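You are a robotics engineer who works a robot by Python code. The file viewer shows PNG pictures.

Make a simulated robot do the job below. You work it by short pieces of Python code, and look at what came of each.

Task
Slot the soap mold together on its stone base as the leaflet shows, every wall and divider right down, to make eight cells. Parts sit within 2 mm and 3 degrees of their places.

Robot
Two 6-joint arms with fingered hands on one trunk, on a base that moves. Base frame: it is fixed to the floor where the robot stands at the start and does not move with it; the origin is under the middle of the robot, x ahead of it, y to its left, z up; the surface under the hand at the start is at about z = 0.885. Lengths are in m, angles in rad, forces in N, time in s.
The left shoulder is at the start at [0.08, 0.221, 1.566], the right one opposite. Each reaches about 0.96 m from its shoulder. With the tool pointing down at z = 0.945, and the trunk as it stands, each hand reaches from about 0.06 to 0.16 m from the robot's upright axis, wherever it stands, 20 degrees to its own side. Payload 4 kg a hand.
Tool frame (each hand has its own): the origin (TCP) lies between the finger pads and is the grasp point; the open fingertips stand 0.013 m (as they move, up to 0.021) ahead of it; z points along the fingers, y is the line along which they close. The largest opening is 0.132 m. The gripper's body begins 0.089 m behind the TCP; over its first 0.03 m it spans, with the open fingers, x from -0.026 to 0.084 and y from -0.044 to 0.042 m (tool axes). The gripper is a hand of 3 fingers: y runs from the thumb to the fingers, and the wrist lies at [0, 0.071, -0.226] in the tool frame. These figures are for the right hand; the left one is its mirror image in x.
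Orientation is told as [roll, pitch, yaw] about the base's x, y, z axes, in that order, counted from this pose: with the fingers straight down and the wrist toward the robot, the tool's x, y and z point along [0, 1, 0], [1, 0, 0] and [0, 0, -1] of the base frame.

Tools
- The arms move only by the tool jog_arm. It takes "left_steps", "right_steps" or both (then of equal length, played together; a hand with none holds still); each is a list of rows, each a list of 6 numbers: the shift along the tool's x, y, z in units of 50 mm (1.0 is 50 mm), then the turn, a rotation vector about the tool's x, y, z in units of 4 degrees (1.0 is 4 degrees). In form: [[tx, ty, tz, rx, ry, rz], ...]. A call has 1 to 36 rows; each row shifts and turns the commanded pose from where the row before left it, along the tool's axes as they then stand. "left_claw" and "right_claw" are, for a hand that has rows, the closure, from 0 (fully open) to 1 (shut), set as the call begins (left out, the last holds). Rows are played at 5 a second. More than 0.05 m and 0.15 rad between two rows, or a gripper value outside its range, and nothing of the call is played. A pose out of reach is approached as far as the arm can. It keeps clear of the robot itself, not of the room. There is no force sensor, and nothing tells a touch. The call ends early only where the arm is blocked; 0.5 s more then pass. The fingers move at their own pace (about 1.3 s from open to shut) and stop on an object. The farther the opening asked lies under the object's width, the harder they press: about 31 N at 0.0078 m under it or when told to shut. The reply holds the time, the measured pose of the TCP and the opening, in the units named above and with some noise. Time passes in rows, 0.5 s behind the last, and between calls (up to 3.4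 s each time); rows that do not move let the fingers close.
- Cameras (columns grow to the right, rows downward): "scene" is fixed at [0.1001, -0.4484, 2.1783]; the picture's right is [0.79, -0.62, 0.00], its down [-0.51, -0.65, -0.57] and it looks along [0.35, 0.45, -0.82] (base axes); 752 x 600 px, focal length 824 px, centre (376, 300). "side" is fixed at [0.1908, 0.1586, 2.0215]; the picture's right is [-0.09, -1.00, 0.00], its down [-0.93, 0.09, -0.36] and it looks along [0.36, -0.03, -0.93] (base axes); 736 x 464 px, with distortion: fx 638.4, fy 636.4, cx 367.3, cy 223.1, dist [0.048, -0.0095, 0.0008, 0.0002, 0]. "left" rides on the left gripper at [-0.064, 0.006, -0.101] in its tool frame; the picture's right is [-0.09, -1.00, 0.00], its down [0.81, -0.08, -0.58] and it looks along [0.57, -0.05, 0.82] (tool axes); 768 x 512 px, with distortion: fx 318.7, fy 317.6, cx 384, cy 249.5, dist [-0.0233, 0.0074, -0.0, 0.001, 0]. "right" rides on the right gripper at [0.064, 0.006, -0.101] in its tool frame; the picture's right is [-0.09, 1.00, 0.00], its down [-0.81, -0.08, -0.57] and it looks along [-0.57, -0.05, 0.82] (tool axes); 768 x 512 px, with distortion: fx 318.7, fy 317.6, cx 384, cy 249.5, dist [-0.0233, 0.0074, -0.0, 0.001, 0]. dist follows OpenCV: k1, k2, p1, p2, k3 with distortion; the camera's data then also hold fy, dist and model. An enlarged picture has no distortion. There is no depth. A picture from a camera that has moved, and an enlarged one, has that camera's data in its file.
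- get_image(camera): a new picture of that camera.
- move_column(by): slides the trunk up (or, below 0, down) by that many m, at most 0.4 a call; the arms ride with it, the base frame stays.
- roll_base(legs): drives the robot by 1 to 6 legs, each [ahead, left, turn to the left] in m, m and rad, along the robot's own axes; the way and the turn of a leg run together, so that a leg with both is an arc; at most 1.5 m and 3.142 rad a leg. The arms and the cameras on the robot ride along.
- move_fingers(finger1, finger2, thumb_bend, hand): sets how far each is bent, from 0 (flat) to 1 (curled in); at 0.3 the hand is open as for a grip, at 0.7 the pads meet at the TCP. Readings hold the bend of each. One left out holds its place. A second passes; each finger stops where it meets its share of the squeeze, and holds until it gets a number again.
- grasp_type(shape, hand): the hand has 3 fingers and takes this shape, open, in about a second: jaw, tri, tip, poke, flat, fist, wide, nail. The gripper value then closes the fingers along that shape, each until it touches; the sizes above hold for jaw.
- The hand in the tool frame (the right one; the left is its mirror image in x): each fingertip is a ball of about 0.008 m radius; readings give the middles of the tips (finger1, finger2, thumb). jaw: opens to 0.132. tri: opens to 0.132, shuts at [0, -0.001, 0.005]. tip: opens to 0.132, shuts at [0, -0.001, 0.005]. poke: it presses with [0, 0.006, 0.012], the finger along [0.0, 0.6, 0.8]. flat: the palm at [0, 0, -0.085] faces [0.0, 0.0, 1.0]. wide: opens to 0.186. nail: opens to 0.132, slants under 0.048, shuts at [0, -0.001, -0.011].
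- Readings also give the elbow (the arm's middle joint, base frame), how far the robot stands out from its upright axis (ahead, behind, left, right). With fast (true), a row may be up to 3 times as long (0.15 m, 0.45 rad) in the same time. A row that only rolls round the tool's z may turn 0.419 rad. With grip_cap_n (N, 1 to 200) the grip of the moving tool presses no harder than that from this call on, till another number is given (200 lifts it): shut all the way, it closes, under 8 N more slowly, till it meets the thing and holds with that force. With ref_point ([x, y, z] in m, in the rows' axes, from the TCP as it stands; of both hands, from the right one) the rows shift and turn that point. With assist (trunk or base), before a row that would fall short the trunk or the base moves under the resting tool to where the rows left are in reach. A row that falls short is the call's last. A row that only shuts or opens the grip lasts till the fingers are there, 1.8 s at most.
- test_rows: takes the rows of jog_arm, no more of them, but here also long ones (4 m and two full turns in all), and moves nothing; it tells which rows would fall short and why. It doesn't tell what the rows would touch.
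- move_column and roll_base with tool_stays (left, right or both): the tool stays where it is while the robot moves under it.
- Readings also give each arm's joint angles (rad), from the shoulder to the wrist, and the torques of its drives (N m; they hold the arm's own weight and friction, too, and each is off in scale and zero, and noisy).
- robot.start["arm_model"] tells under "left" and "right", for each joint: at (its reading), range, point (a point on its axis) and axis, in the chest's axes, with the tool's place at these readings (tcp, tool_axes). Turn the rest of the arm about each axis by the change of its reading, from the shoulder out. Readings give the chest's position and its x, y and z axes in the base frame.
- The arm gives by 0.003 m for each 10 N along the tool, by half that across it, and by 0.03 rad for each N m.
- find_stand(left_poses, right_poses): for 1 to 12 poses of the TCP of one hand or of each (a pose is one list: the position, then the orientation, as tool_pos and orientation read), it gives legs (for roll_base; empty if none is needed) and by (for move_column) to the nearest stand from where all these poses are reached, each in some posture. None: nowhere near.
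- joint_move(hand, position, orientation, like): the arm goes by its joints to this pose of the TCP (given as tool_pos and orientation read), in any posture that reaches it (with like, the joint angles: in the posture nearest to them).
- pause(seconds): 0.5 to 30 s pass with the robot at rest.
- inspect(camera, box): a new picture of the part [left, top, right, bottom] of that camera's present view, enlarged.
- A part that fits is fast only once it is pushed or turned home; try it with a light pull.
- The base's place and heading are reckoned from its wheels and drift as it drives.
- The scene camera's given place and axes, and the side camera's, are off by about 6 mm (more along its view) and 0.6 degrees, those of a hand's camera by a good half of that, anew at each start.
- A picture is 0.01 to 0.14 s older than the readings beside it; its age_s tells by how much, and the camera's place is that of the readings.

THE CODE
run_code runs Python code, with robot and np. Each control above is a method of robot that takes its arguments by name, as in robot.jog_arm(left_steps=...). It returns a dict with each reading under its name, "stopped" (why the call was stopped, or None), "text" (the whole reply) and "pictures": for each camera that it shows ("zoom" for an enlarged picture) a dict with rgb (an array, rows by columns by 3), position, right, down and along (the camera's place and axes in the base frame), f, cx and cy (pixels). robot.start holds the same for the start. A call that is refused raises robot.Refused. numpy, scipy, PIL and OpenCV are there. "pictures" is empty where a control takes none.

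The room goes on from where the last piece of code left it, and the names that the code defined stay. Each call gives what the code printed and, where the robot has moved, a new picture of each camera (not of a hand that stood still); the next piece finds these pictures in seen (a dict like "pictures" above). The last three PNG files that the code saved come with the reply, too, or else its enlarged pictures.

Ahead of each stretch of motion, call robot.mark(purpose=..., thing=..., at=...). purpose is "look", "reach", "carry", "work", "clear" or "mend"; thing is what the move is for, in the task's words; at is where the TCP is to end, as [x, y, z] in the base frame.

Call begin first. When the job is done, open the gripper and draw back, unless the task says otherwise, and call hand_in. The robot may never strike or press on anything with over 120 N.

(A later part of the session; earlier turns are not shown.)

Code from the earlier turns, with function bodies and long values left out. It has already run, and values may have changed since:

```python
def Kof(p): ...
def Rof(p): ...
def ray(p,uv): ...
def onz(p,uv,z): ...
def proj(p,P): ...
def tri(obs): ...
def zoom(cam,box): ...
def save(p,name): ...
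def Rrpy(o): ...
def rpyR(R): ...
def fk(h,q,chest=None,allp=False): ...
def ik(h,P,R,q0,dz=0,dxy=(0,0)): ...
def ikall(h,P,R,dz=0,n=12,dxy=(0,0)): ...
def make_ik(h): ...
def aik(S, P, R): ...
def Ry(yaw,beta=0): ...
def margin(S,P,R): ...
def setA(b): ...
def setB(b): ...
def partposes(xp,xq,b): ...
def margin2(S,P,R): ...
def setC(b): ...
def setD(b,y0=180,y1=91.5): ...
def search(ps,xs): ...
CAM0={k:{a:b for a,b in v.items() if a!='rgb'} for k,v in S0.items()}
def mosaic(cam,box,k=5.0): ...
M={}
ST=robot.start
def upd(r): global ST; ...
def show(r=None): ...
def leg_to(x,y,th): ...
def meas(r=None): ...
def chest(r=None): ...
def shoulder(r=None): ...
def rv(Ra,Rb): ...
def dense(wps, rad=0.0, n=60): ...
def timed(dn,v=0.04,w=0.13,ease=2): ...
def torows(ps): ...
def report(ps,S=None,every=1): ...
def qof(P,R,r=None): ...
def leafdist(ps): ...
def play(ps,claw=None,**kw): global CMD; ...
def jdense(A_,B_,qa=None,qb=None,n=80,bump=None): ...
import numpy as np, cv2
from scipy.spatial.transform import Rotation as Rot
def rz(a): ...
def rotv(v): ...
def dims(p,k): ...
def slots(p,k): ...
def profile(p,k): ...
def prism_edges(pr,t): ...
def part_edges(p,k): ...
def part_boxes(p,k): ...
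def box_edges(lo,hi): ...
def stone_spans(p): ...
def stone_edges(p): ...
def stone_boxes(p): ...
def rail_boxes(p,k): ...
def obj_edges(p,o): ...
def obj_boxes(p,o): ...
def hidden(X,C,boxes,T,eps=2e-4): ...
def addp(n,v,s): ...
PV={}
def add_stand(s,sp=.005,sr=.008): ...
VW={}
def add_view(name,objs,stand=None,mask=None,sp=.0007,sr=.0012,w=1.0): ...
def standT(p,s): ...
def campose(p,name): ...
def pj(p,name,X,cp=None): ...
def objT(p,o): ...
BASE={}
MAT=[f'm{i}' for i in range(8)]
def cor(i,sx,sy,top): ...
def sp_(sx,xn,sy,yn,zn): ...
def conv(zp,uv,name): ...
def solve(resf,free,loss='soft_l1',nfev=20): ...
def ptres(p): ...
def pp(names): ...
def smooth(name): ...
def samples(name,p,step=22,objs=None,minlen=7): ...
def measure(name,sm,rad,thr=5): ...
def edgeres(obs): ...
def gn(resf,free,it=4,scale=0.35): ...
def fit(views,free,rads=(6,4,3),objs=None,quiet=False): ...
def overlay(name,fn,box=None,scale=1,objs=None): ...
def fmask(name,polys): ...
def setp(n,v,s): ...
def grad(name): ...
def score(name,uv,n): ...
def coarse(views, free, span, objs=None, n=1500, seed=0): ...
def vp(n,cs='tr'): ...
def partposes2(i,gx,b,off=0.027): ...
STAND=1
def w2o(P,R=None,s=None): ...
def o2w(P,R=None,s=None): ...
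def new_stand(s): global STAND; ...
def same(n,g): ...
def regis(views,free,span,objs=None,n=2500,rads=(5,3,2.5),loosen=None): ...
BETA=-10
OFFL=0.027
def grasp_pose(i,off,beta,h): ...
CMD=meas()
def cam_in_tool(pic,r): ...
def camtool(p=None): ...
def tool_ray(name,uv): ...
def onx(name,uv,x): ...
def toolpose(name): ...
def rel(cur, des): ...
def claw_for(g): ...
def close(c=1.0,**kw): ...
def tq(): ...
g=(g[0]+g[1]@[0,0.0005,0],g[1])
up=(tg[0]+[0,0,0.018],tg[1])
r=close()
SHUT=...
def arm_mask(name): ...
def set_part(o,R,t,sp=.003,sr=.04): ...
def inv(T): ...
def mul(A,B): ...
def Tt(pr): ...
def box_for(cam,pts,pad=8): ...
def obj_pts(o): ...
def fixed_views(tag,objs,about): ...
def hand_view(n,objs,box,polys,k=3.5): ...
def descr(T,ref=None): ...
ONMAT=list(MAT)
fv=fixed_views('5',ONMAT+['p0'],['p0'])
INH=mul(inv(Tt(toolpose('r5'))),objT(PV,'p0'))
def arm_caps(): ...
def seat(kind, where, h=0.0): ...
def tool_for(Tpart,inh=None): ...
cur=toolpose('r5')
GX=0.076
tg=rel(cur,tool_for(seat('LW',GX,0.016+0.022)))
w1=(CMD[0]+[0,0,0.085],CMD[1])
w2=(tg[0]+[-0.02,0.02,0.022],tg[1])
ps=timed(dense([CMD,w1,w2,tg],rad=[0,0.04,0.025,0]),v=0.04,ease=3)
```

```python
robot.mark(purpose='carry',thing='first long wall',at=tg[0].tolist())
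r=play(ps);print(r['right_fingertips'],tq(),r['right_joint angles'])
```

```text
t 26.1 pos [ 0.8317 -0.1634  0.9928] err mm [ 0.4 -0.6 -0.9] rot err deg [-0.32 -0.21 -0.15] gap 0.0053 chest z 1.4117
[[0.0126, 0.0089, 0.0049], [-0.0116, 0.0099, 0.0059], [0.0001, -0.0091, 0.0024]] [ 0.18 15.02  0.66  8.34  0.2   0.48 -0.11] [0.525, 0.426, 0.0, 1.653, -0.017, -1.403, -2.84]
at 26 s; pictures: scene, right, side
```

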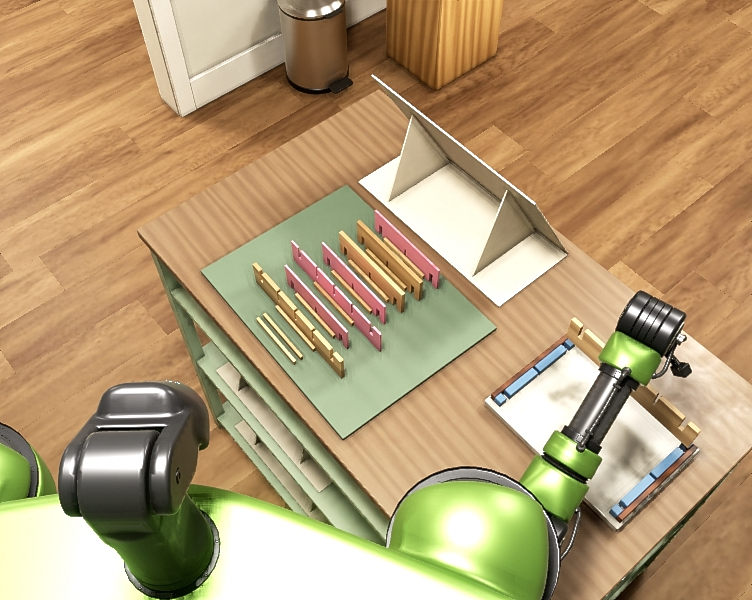

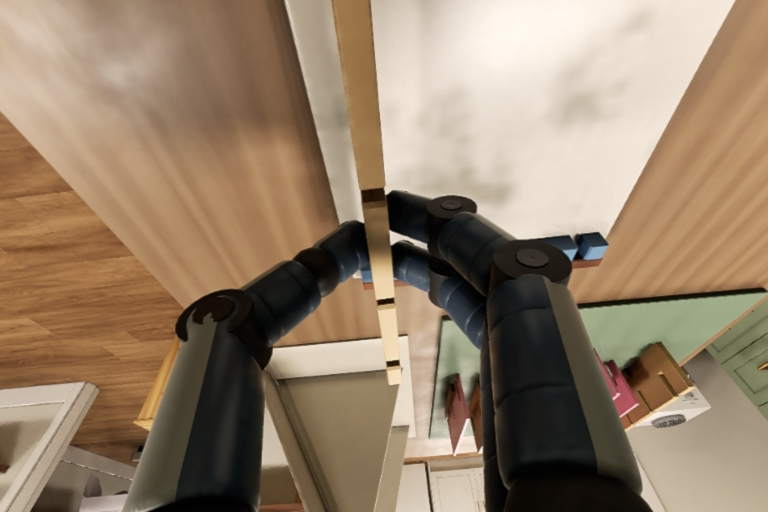

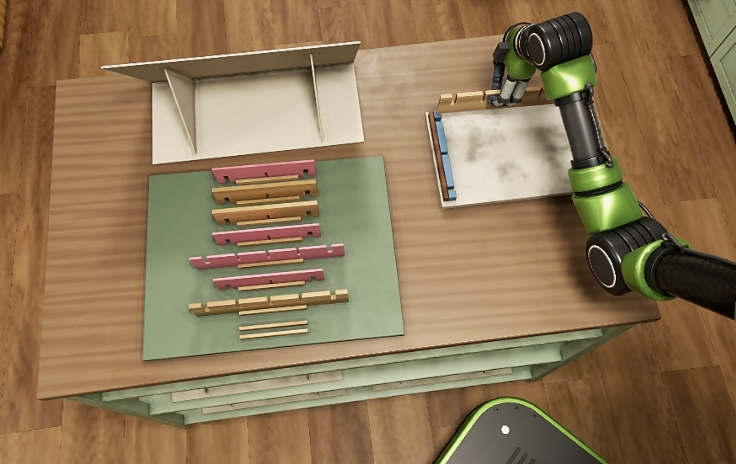

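```python
def read_tool(): return o2w(*meas())
def look_held(tag,o,others,hbox=(280,0,640,420),about=('S',),big=False):
    n=hand_view('r'+tag,[o]+others,hbox,SHUT)
    set_part(o,*mul(Tt(toolpose(n)),INH))
    fv=fixed_views(tag,[o]+others,[o]+list(about))
    return n,fv
n,fv=look_held('6','p0',['S']+ONMAT)
regis([n],vp(n),[.002]*3+[.003]*3,objs=['S']+ONMAT,loosen=.003);pp(vp(n))
set_part('p0',*mul(Tt(toolpose(n)),INH))
regis(fv,vp('p0'),[.003]*3+[.015,.06,.015],objs=['p0'],n=6000)
print('fixed only',descr(objT(PV,'p0'),seat('LW',GX)))
sdv=fit([n]+fv,vp('p0')+vp(n),rads=(8,5,3,2.5))
print('all',descr(objT(PV,'p0'),seat('LW',GX)),{k:round(v*1e3,2) for k,v in sdv.items()});pp(vp(n))
overlay(n,'a.png');overlay(fv[0],'b.png');overlay(fv[1],'c.png')
```

```text
coarse [ 0.8 -0.2  0.3  2.8  2.4 -0.7] score 2.49 -> 3.42 161
r6 108 med 0.43 | 
{'r6t0': 0.58, 'r6t1': -0.18, 'r6t2': 0.64, 'r6r0': 1.71, 'r6r1': 1.42, 'r6r2': -0.62}
coarse [  2.2   0.8  -0.6  12.3 -47.9 -17.7] score 2.23 -> 3.60 304
sc6 116 med 0.28 | sd6 85 med 0.27 | 
fixed only t mm [-0.01 -1.13 37.72] rot deg [ 0.83 -3.17 -1.16]
r6 208 med 0.35 | sc6 374 med 0.21 | sd6 194 med 0.22 | 
all t mm [-0.27 -1.1  38.18] rot deg [ 0.84 -3.2  -1.16] {'p0t0': np.float64(0.18), 'p0t1': np.float64(0.12), 'p0t2': np.float64(0.21), 'p0r0': np.float64(1.65), 'p0r1': np.float64(2.73), 'p0r2': np.float64(0.87), 'r6t0': np.float64(0.19), 'r6t1': np.float64(0.21), 'r6t2': np.float64(0.27), 'r6r0': np.float64(0.75), 'r6r1': np.float64(0.89), 'r6r2': np.float64(0.42)}
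{'r6t0': 0.54, 'r6t1': -0.12, 'r6t2': 0.78, 'r6r0': 1.32, 'r6r1': 0.9, 'r6r2': -0.49}
at 26 s; pictures: a.png, b.png, c.png
```

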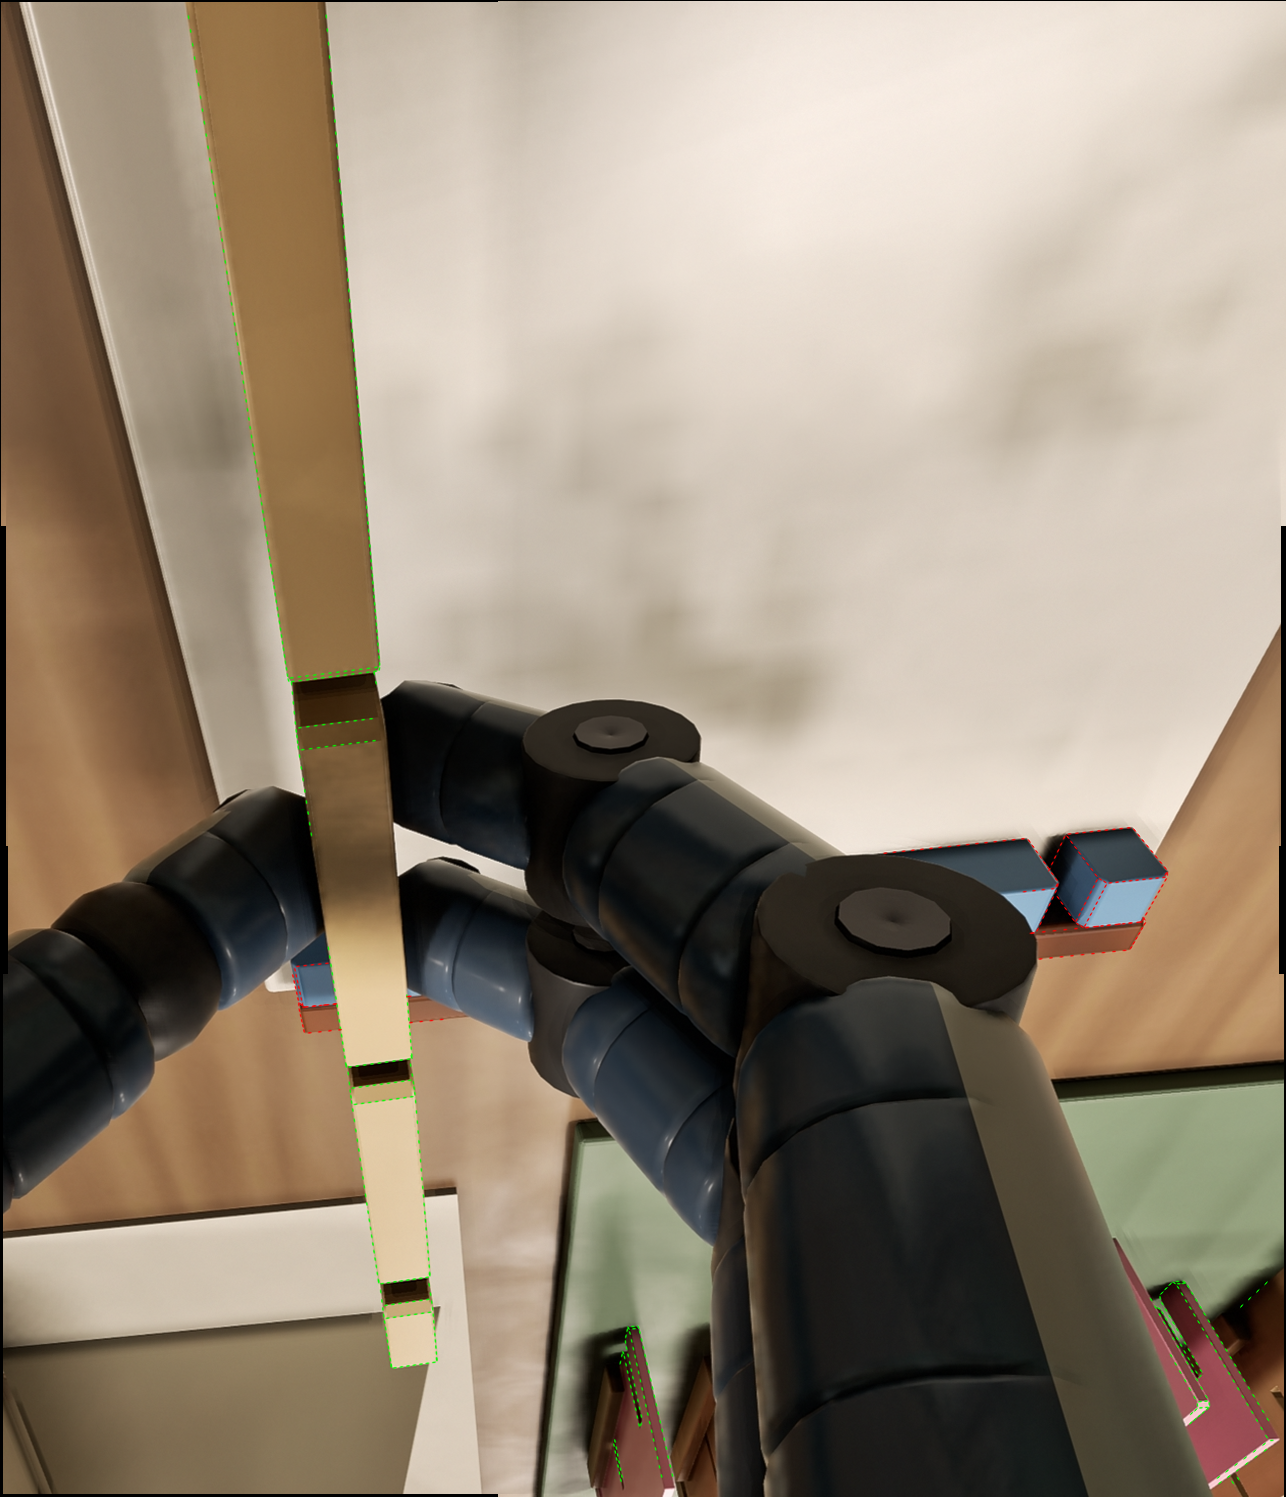

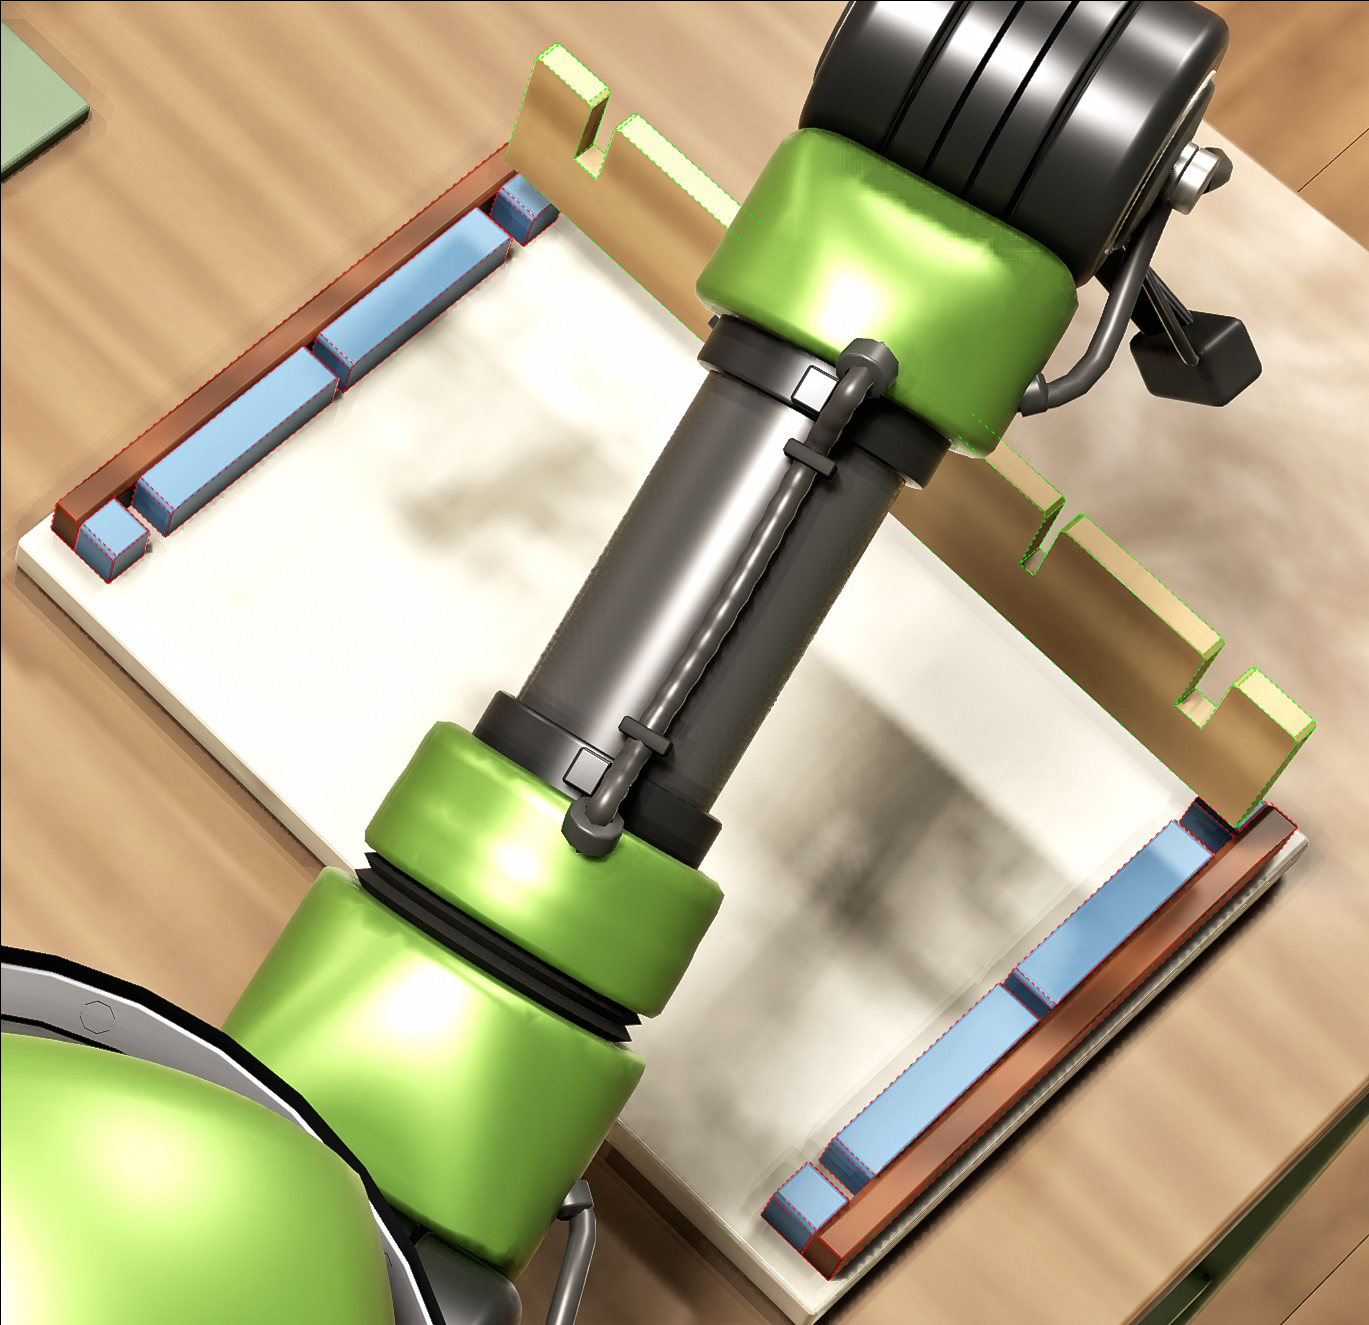

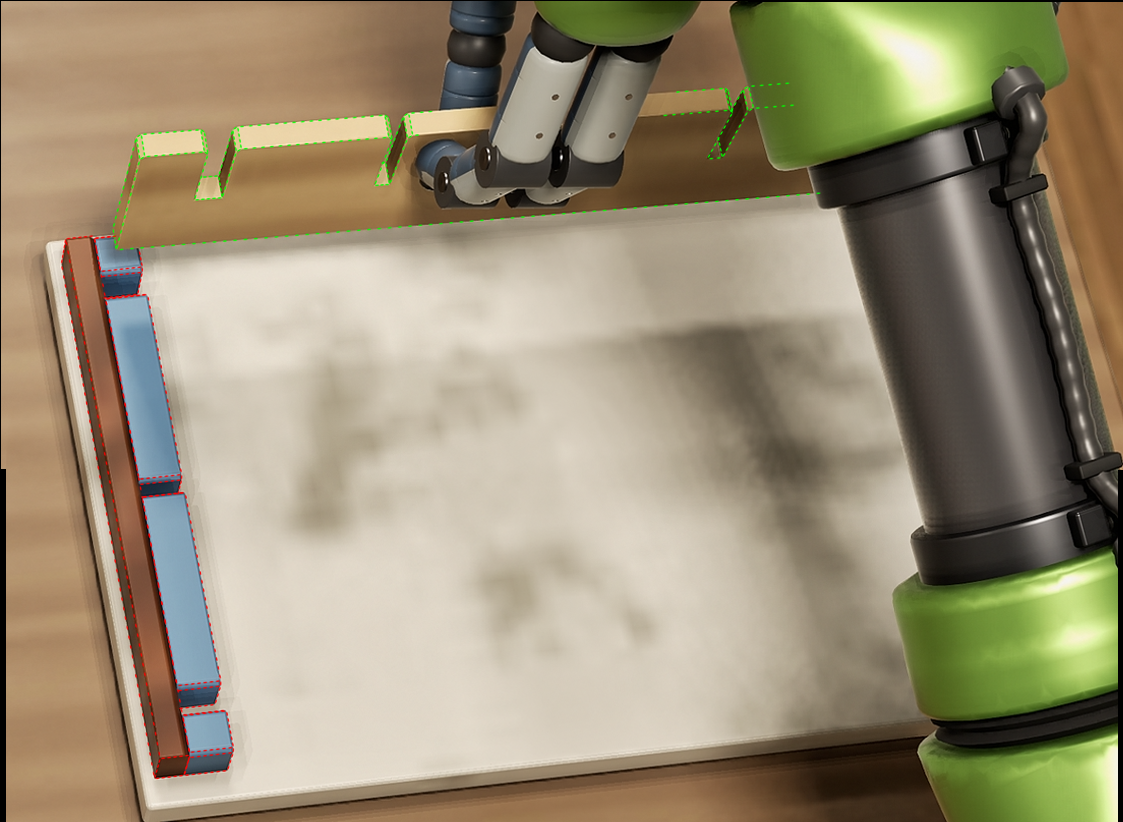

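```python
def set_inh(n,o):
    global INH,CUR
    CUR=toolpose(n);old=INH;INH=mul(inv(Tt(CUR)),objT(PV,o));print('in-hand change',descr(INH,old))
def cmd_for(Tpart): return rel(CUR,tool_for(Tpart))
def measure_held(tag,o,others,ref,pics=True,spanr=(.008,.03,.008),spant=.002,hbox=(280,0,640,420)):
    n,fv=look_held(tag,o,others,hbox=hbox)
    regis([n],vp(n),[.0015]*3+[.003]*3,objs=others,loosen=.002,n=1500)
    set_part(o,*mul(Tt(toolpose(n)),INH))
    regis(fv,vp(o),[spant]*3+list(spanr),objs=[o],n=4000)
    print('fixed only',descr(objT(PV,o),ref))
    sdv=fit([n]+fv,vp(o)+vp(n),rads=(7,5,3,2.5))
    print('all       ',descr(objT(PV,o),ref),'sd',[round(float(sdv[k])*1e3,2) for k in vp(o)]);pp(vp(n));set_inh(n,o)
    if pics: overlay(n,'a.png',scale=.7);overlay(fv[0],'b.png');overlay(fv[1],'c.png')
    return n,fv
set_inh('r6','p0')
tg=cmd_for(seat('LW',GX,0.019))
ps=timed(dense([CMD,tg]),v=0.008,w=0.03,ease=1);report(ps,every=9)
robot.mark(purpose='carry',thing='first long wall',at=tg[0].tolist())
r=play(ps);print(tq())
n,fv=measure_held('7','p0',['S']+ONMAT,seat('LW',GX))
```

```text
in-hand change t mm [ 2.47  0.9  -0.46] rot deg [ 0.97 -3.16 -0.76]
0 [ 0.831 -0.163  0.994] az 0.26 q4 1.64 q5 -0.02 q6 -1.40 q7 -2.83 D 0.546 E [ 0.46 -0.28  1.09]
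4 [ 0.834 -0.161  0.974] az 0.26 q4 1.54 q5 -0.01 q6 -1.39 q7 -2.85 D 0.567 E [ 0.47 -0.28  1.09]
t 27.4 pos [ 0.8335 -0.1618  0.9747] err mm [-0.4 -1.   0.5] rot err deg [ 0.03 -0.2  -0.25] gap 0.0053 chest z 1.4117
[ 0.62 15.42  0.59  8.5   0.29  0.5  -0.12]
coarse [ 1.6  1.  -1.4  1.2  2.   0.4] score 2.43 -> 3.38 156
r7 100 med 0.41 | 
coarse [ 0.4  0.1 -0.8 -3.9  3.4  3.1] score 3.56 -> 3.66 302
sc7 122 med 0.23 | sd7 88 med 0.18 | 
fixed only t mm [ 0.48  0.55 18.72] rot deg [0.25 0.13 0.24]
r7 200 med 0.38 | sc7 366 med 0.20 | sd7 191 med 0.18 | 
all        t mm [ 0.32  0.55 19.  ] rot deg [0.26 0.1  0.23] sd [0.17, 0.11, 0.19, 1.61, 2.78, 0.88]
{'r7t0': 1.42, 'r7t1': 0.74, 'r7t2': -0.35, 'r7r0': -0.31, 'r7r1': -0.26, 'r7r2': 0.2}
in-hand change t mm [ 0.11  0.22 -0.2 ] rot deg [-0.05  0.18  0.24]
at 27 s; pictures: scene, right, side, a.png, b.png, c.png
```

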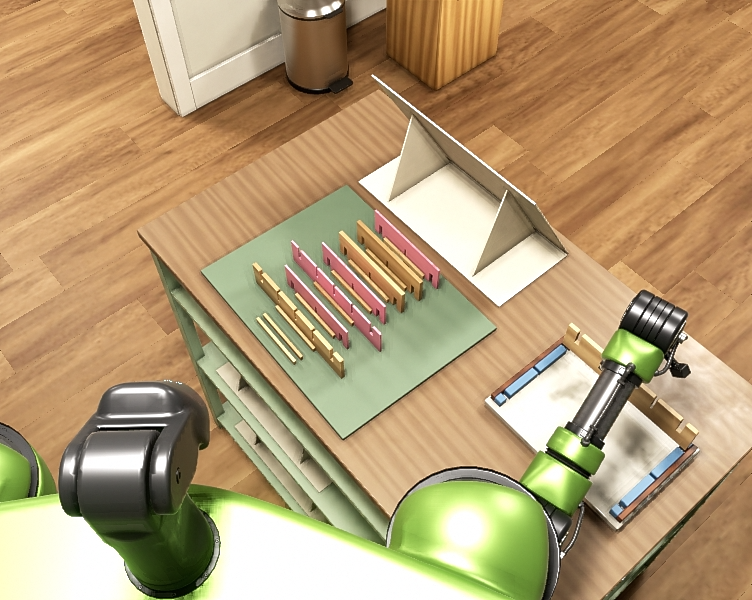

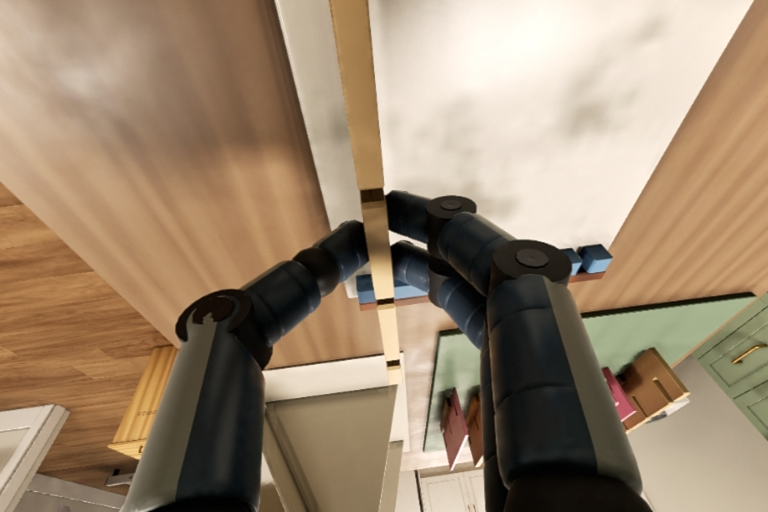

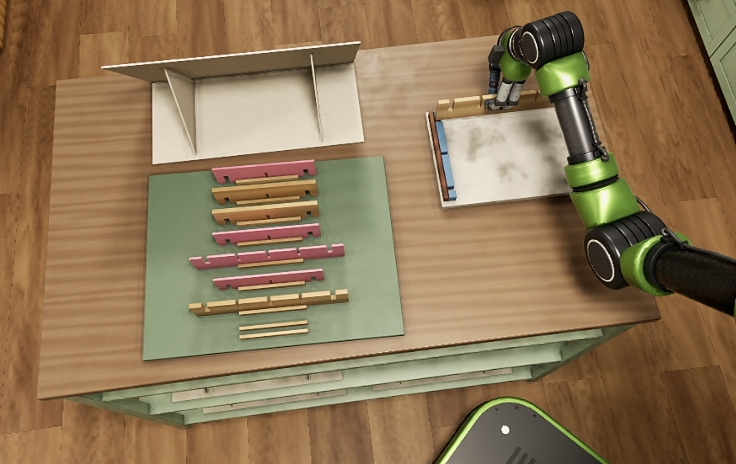

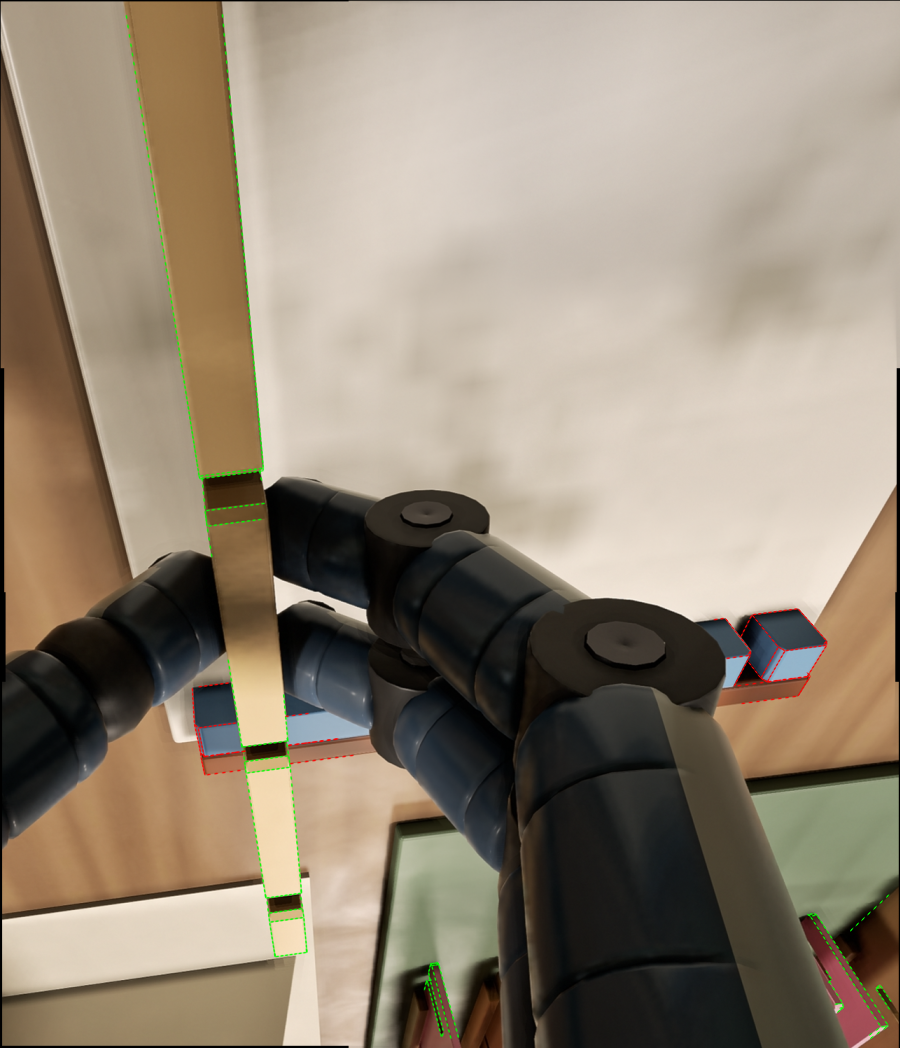

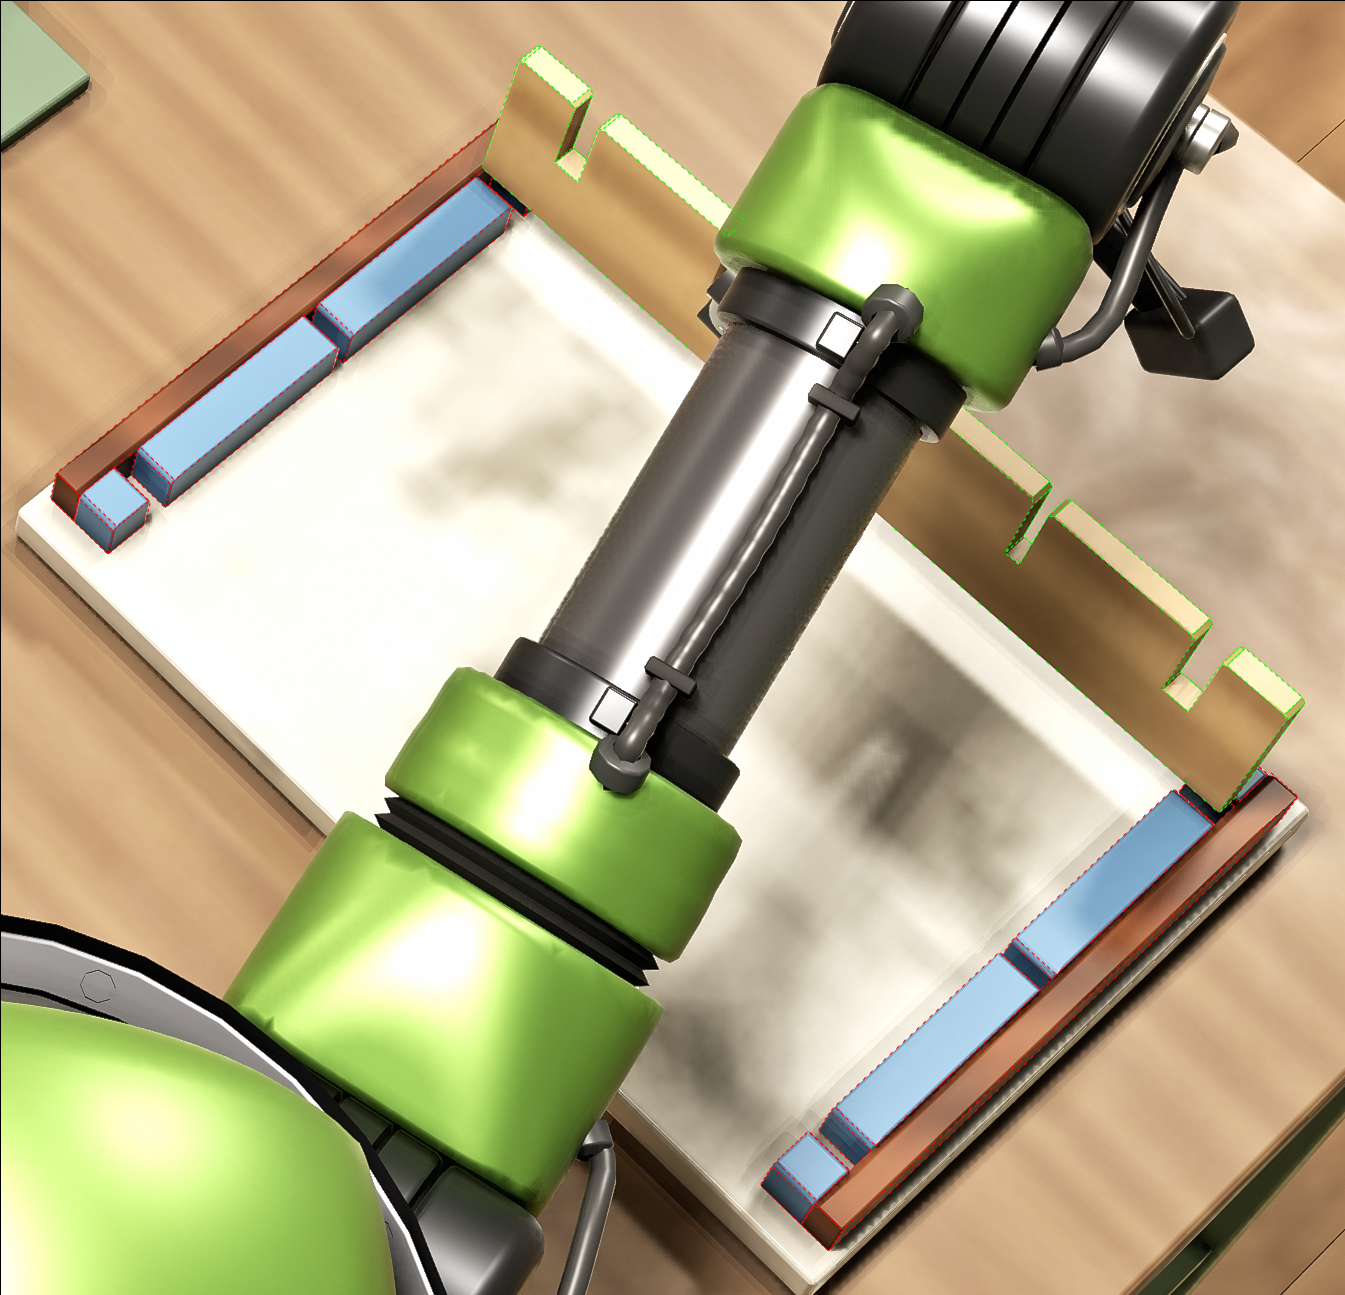

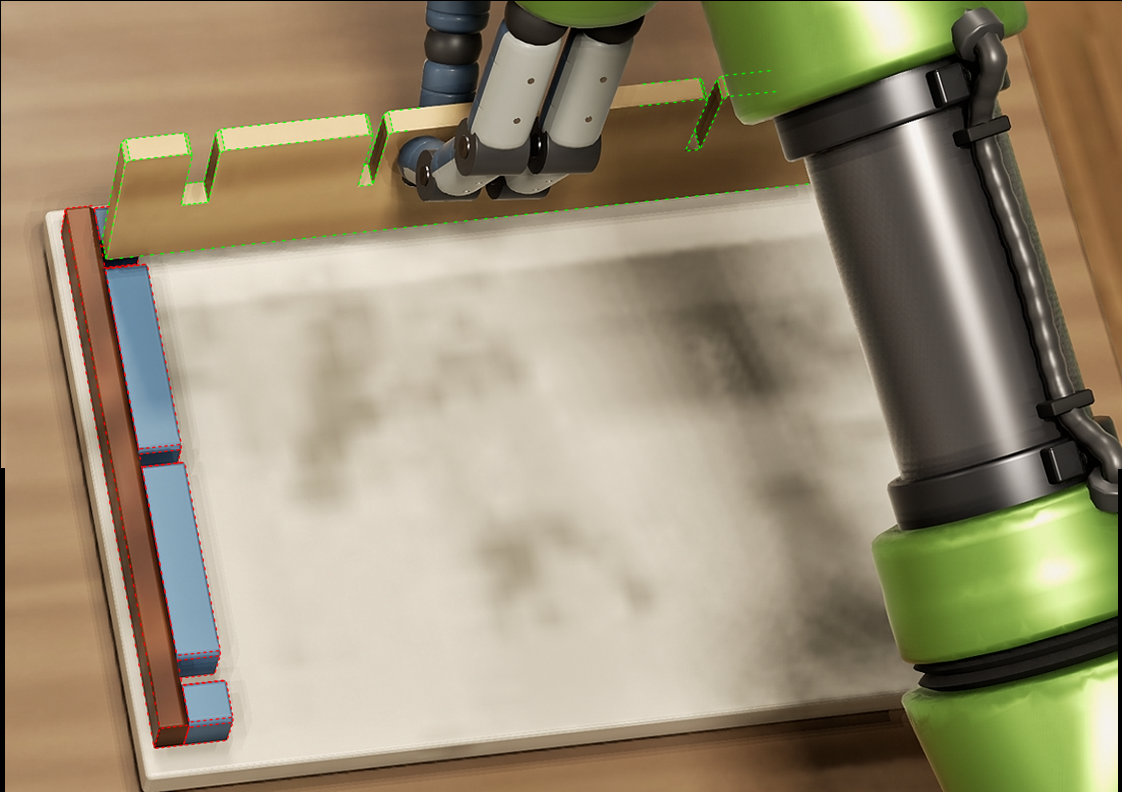

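```python
def errz(): return (meas()[0]-CMD[0])[2]
e0=errz()
a=cmd_for(seat('LW',GX,0.0172));b=cmd_for(seat('LW',GX,0.010));c=cmd_for(seat('LW',GX,-0.001))
robot.mark(purpose='carry',thing='first long wall',at=c[0].tolist())
r=play(timed(dense([CMD,a,b]),v=0.003,w=0.01,ease=0));print(tq(),r['right_fingertips'])
if errz()<0.002:
    r=play(timed(dense([CMD,c]),v=0.004,ease=0));print(tq(),r['right_fingertips'])
n,fv=measure_held('8','p0',['S']+ONMAT,seat('LW',GX))
```

```text
t 28.8 pos [ 0.8344 -0.1616  0.964 ] err mm [ 0.9 -0.5 -1.1] rot err deg [-0.18  0.18 -0.03] gap 0.0053 chest z 1.4117
[ 0.97 15.23  0.66  8.19  0.1   0.29 -0.23] [[0.0126, 0.0089, 0.0049], [-0.0116, 0.0099, 0.0059], [0.0001, -0.0091, 0.0024]]
t 29.7 pos [ 0.8338 -0.1621  0.9535] err mm [ 0.3 -0.9 -0.6] rot err deg [-0.18  0.18 -0.03] gap 0.0053 chest z 1.4117
[ 1.1  14.14  0.57  7.61  0.22  0.12 -0.26] [[0.0126, 0.0089, 0.0049], [-0.0116, 0.0099, 0.0059], [0.0001, -0.0091, 0.0024]]
coarse [ 0.8 -1.1 -0.2  3.2  0.7 -0.5] score 3.28 -> 3.54 173
r8 106 med 0.35 | 
coarse [ 0.4  0.3  1.1 -6.1 -8.8 -4.7] score 3.22 -> 3.66 278
sc8 114 med 0.34 | sd8 86 med 0.43 | 
fixed only t mm [-0.36 -0.45  0.58] rot deg [-0.38 -0.   -0.  ]
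r8 189 med 0.32 | sc8 352 med 0.23 | sd8 188 med 0.27 | 
all        t mm [-0.38 -0.52  0.6 ] rot deg [-0.45 -0.03 -0.03] sd [0.2, 0.13, 0.23, 1.91, 3.11, 0.96]
{'r8t0': 1.11, 'r8t1': -0.9, 'r8t2': 0.68, 'r8r0': -0.21, 'r8r1': 0.18, 'r8r2': 0.21}
in-hand change t mm [ 0.22 -0.22  1.11] rot deg [-0.31 -0.42 -0.27]
at 30 s; pictures: scene, right, side, a.png, b.png, c.png
```

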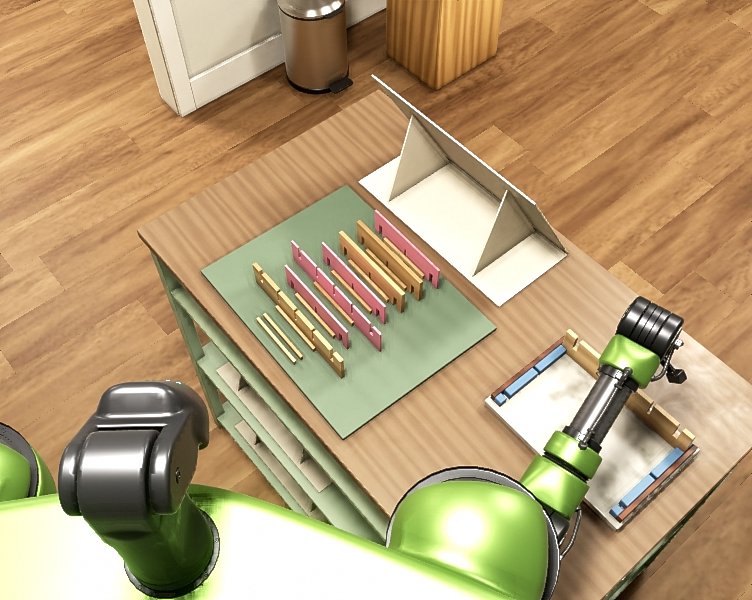

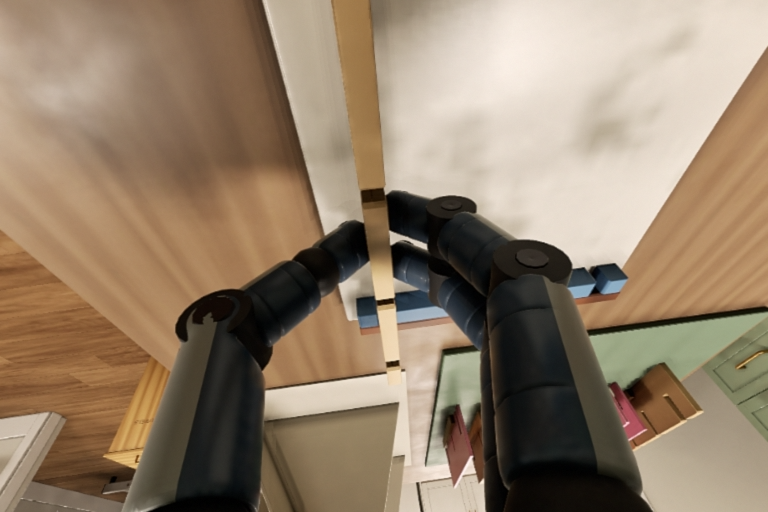

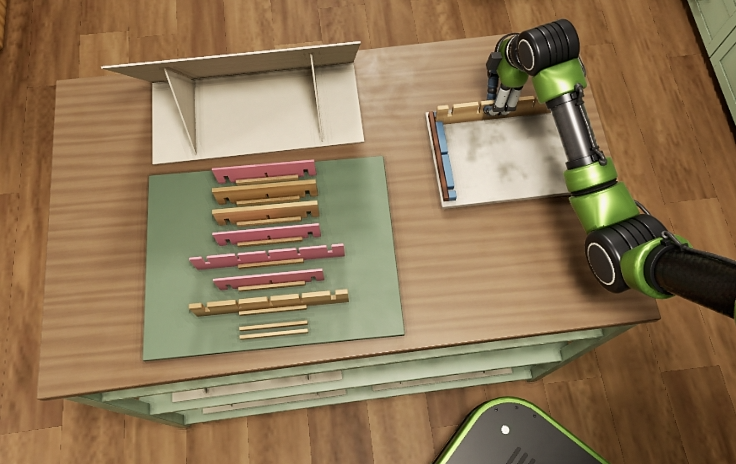

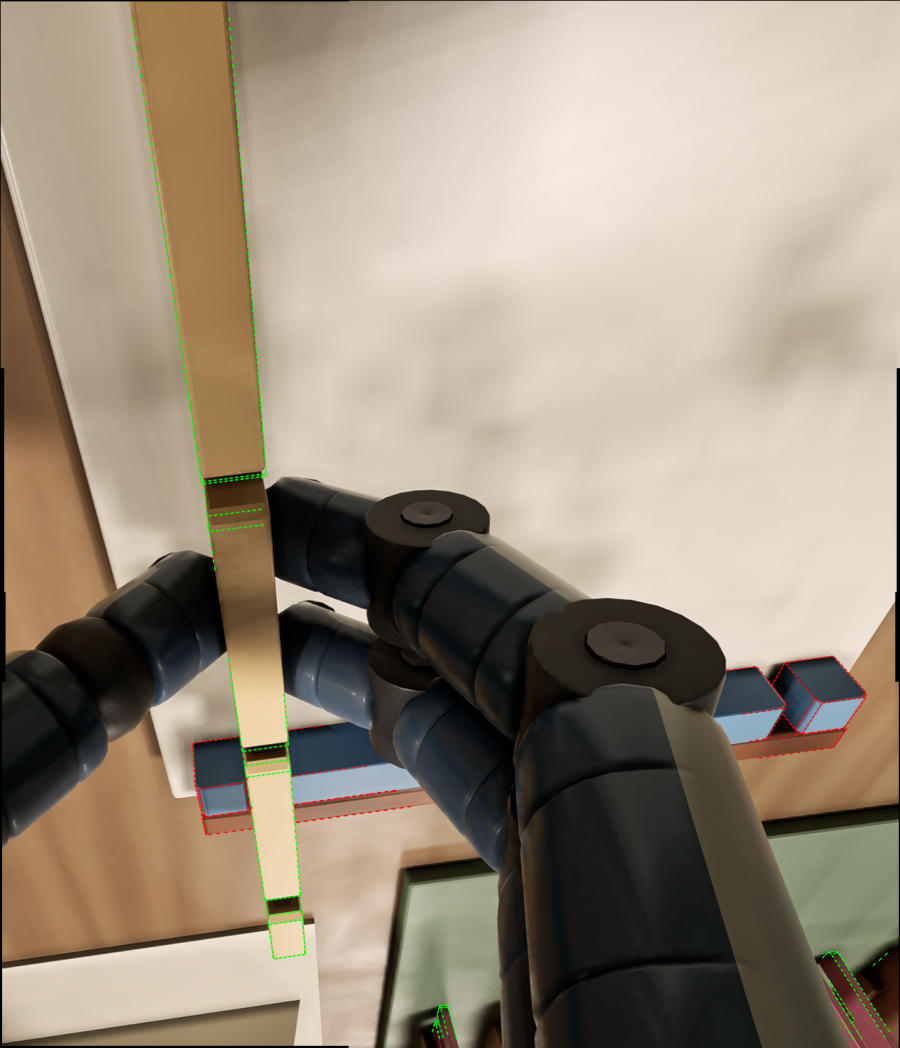

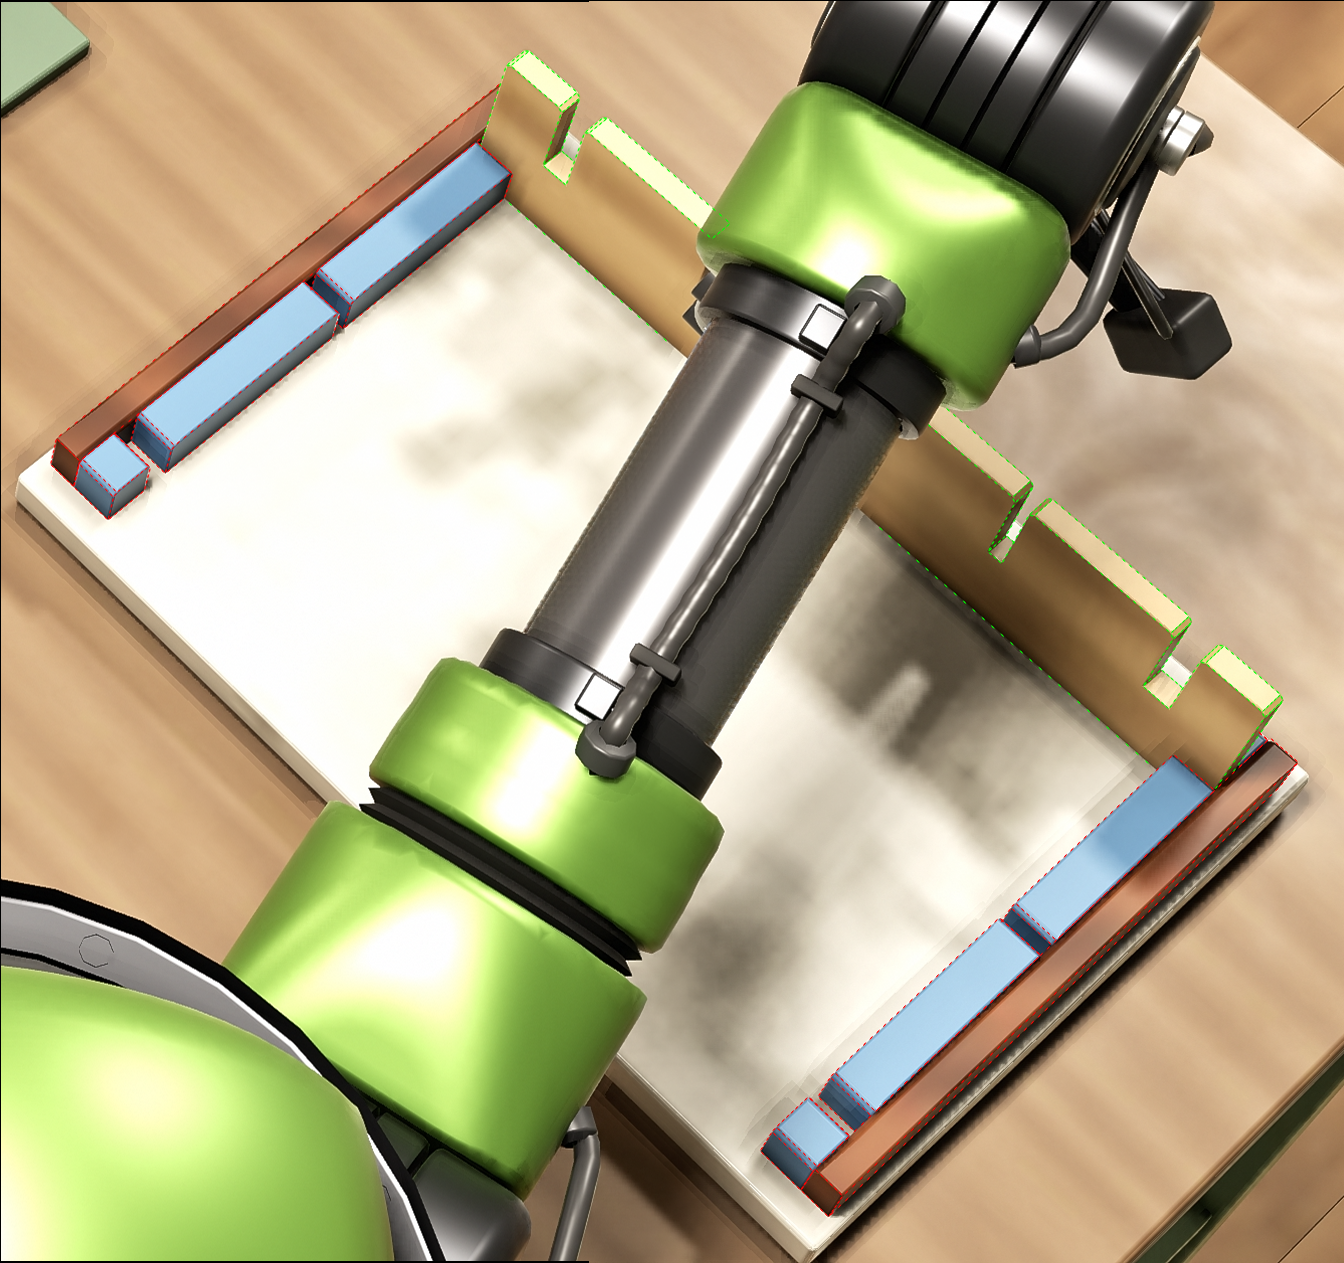

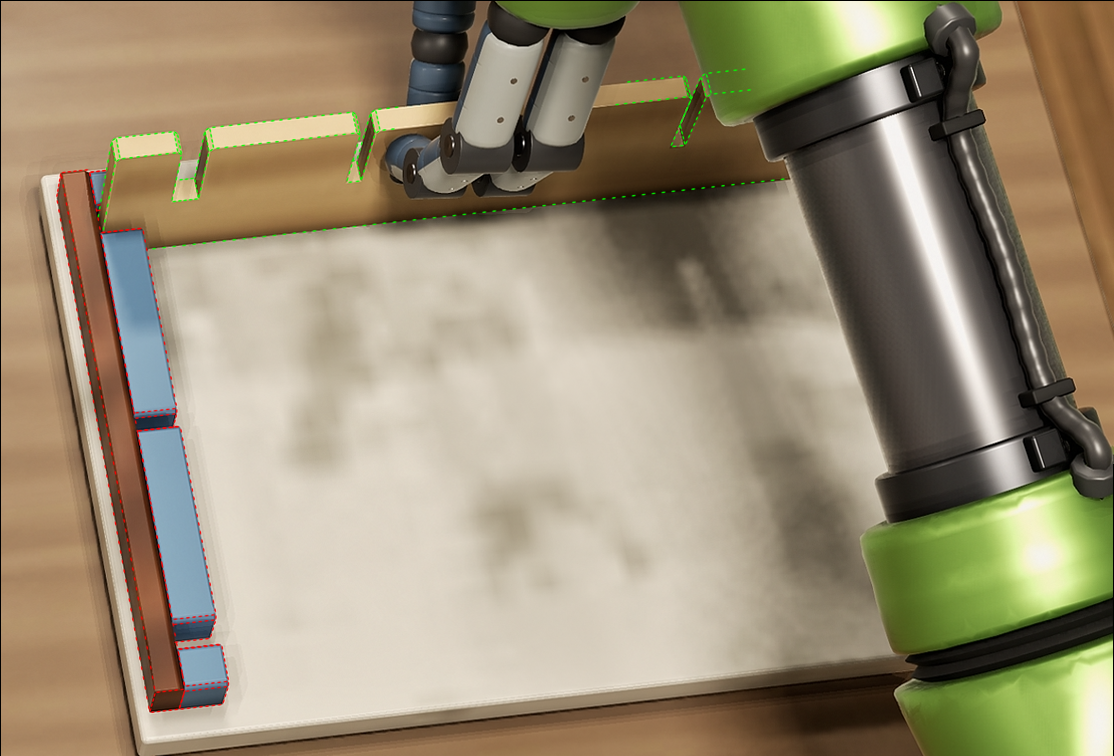

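```python
# remember how a pinched wall sits in the hand (from the free-hanging view)
set_part('p0',*seat('LW',GX),sp=.001,sr=.02)
def play2(ps,claw,hold=2):
    return play([ps[0]]*hold+ps,claw=claw)
def world_cmd(des): return rel(read_tool(),des)
def offs_cmd(des):
    p,R=w2o(*des);return p,R
tgw=grasp_pose(1,OFFL,BETA,0.06+0.025);tg=offs_cmd(tgw)
w1=(CMD[0]+[0,0,0.05],CMD[1]);w2=(tg[0]+[0.02,-0.025,0.018],tg[1])
ps=timed(dense([CMD,w1,w2,tg],rad=[0,0.025,0.03,0]),v=0.045,ease=3);report(ps,every=4)
robot.mark(purpose='clear',thing='first long wall',at=w1[0].tolist())
k=3
r=play2(ps[:1],claw_for(0.018),hold=1) if False else None
robot.mark(purpose='reach',thing='second long wall',at=tg[0].tolist())
r=play2(ps,claw_for(0.018))
fv=fixed_views('9',['S','p0'],['S','p0'])
regis(fv,vp('p0'),[.001]*3+[.004,.03,.004],objs=['p0']);print(descr(objT(PV,'p0'),seat('LW',GX)))
overlay(fv[0],'b.png');overlay(fv[1],'c.png')
```

```text
0 [ 0.833 -0.161  0.954] az 0.26 q4 1.51 q5 -0.01 q6 -1.34 q7 -2.85 D 0.574 E [ 0.47 -0.28  1.09]
4 [ 0.796 -0.108  1.003] az 0.38 q4 1.68 q5 -0.09 q6 -1.49 q7 -2.74 D 0.536 E [ 0.46 -0.26  1.09]
8 [0.699 0.029 1.   ] az 0.73 q4 1.74 q5 -0.31 q6 -1.53 q7 -2.44 D 0.522 E [ 0.41 -0.22  1.08]
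12 [0.602 0.167 0.998] az 1.06 q4 1.56 q5 -0.50 q6 -1.56 q7 -2.14 D 0.563 E [ 0.38 -0.15  1.1 ]
16 [0.511 0.295 0.991] az 1.30 q4 1.15 q5 -0.63 q6 -1.51 q7 -1.84 D 0.643 E [ 0.35 -0.07  1.15]
18 [0.493 0.317 0.977] az 1.34 q4 1.01 q5 -0.65 q6 -1.46 q7 -1.76 D 0.664 E [ 0.34 -0.05  1.17]
t 35.0 pos [0.4948 0.3175 0.9759] err mm [ 1.4  0.5 -1.1] rot err deg [ 0.08 -0.17 -0.21] gap 0.0191 chest z 1.4125
coarse [-0.3 -0.1 -0.7  4.6  5.1  0.6] score 3.59 -> 3.80 422
sc9 161 med 0.24 | sd9 147 med 0.19 | 
t mm [-0.14 -0.36 -0.46] rot deg [ 0.01 -0.25  0.  ]
at 35 s; pictures: scene, right, side, b.png, c.png
```

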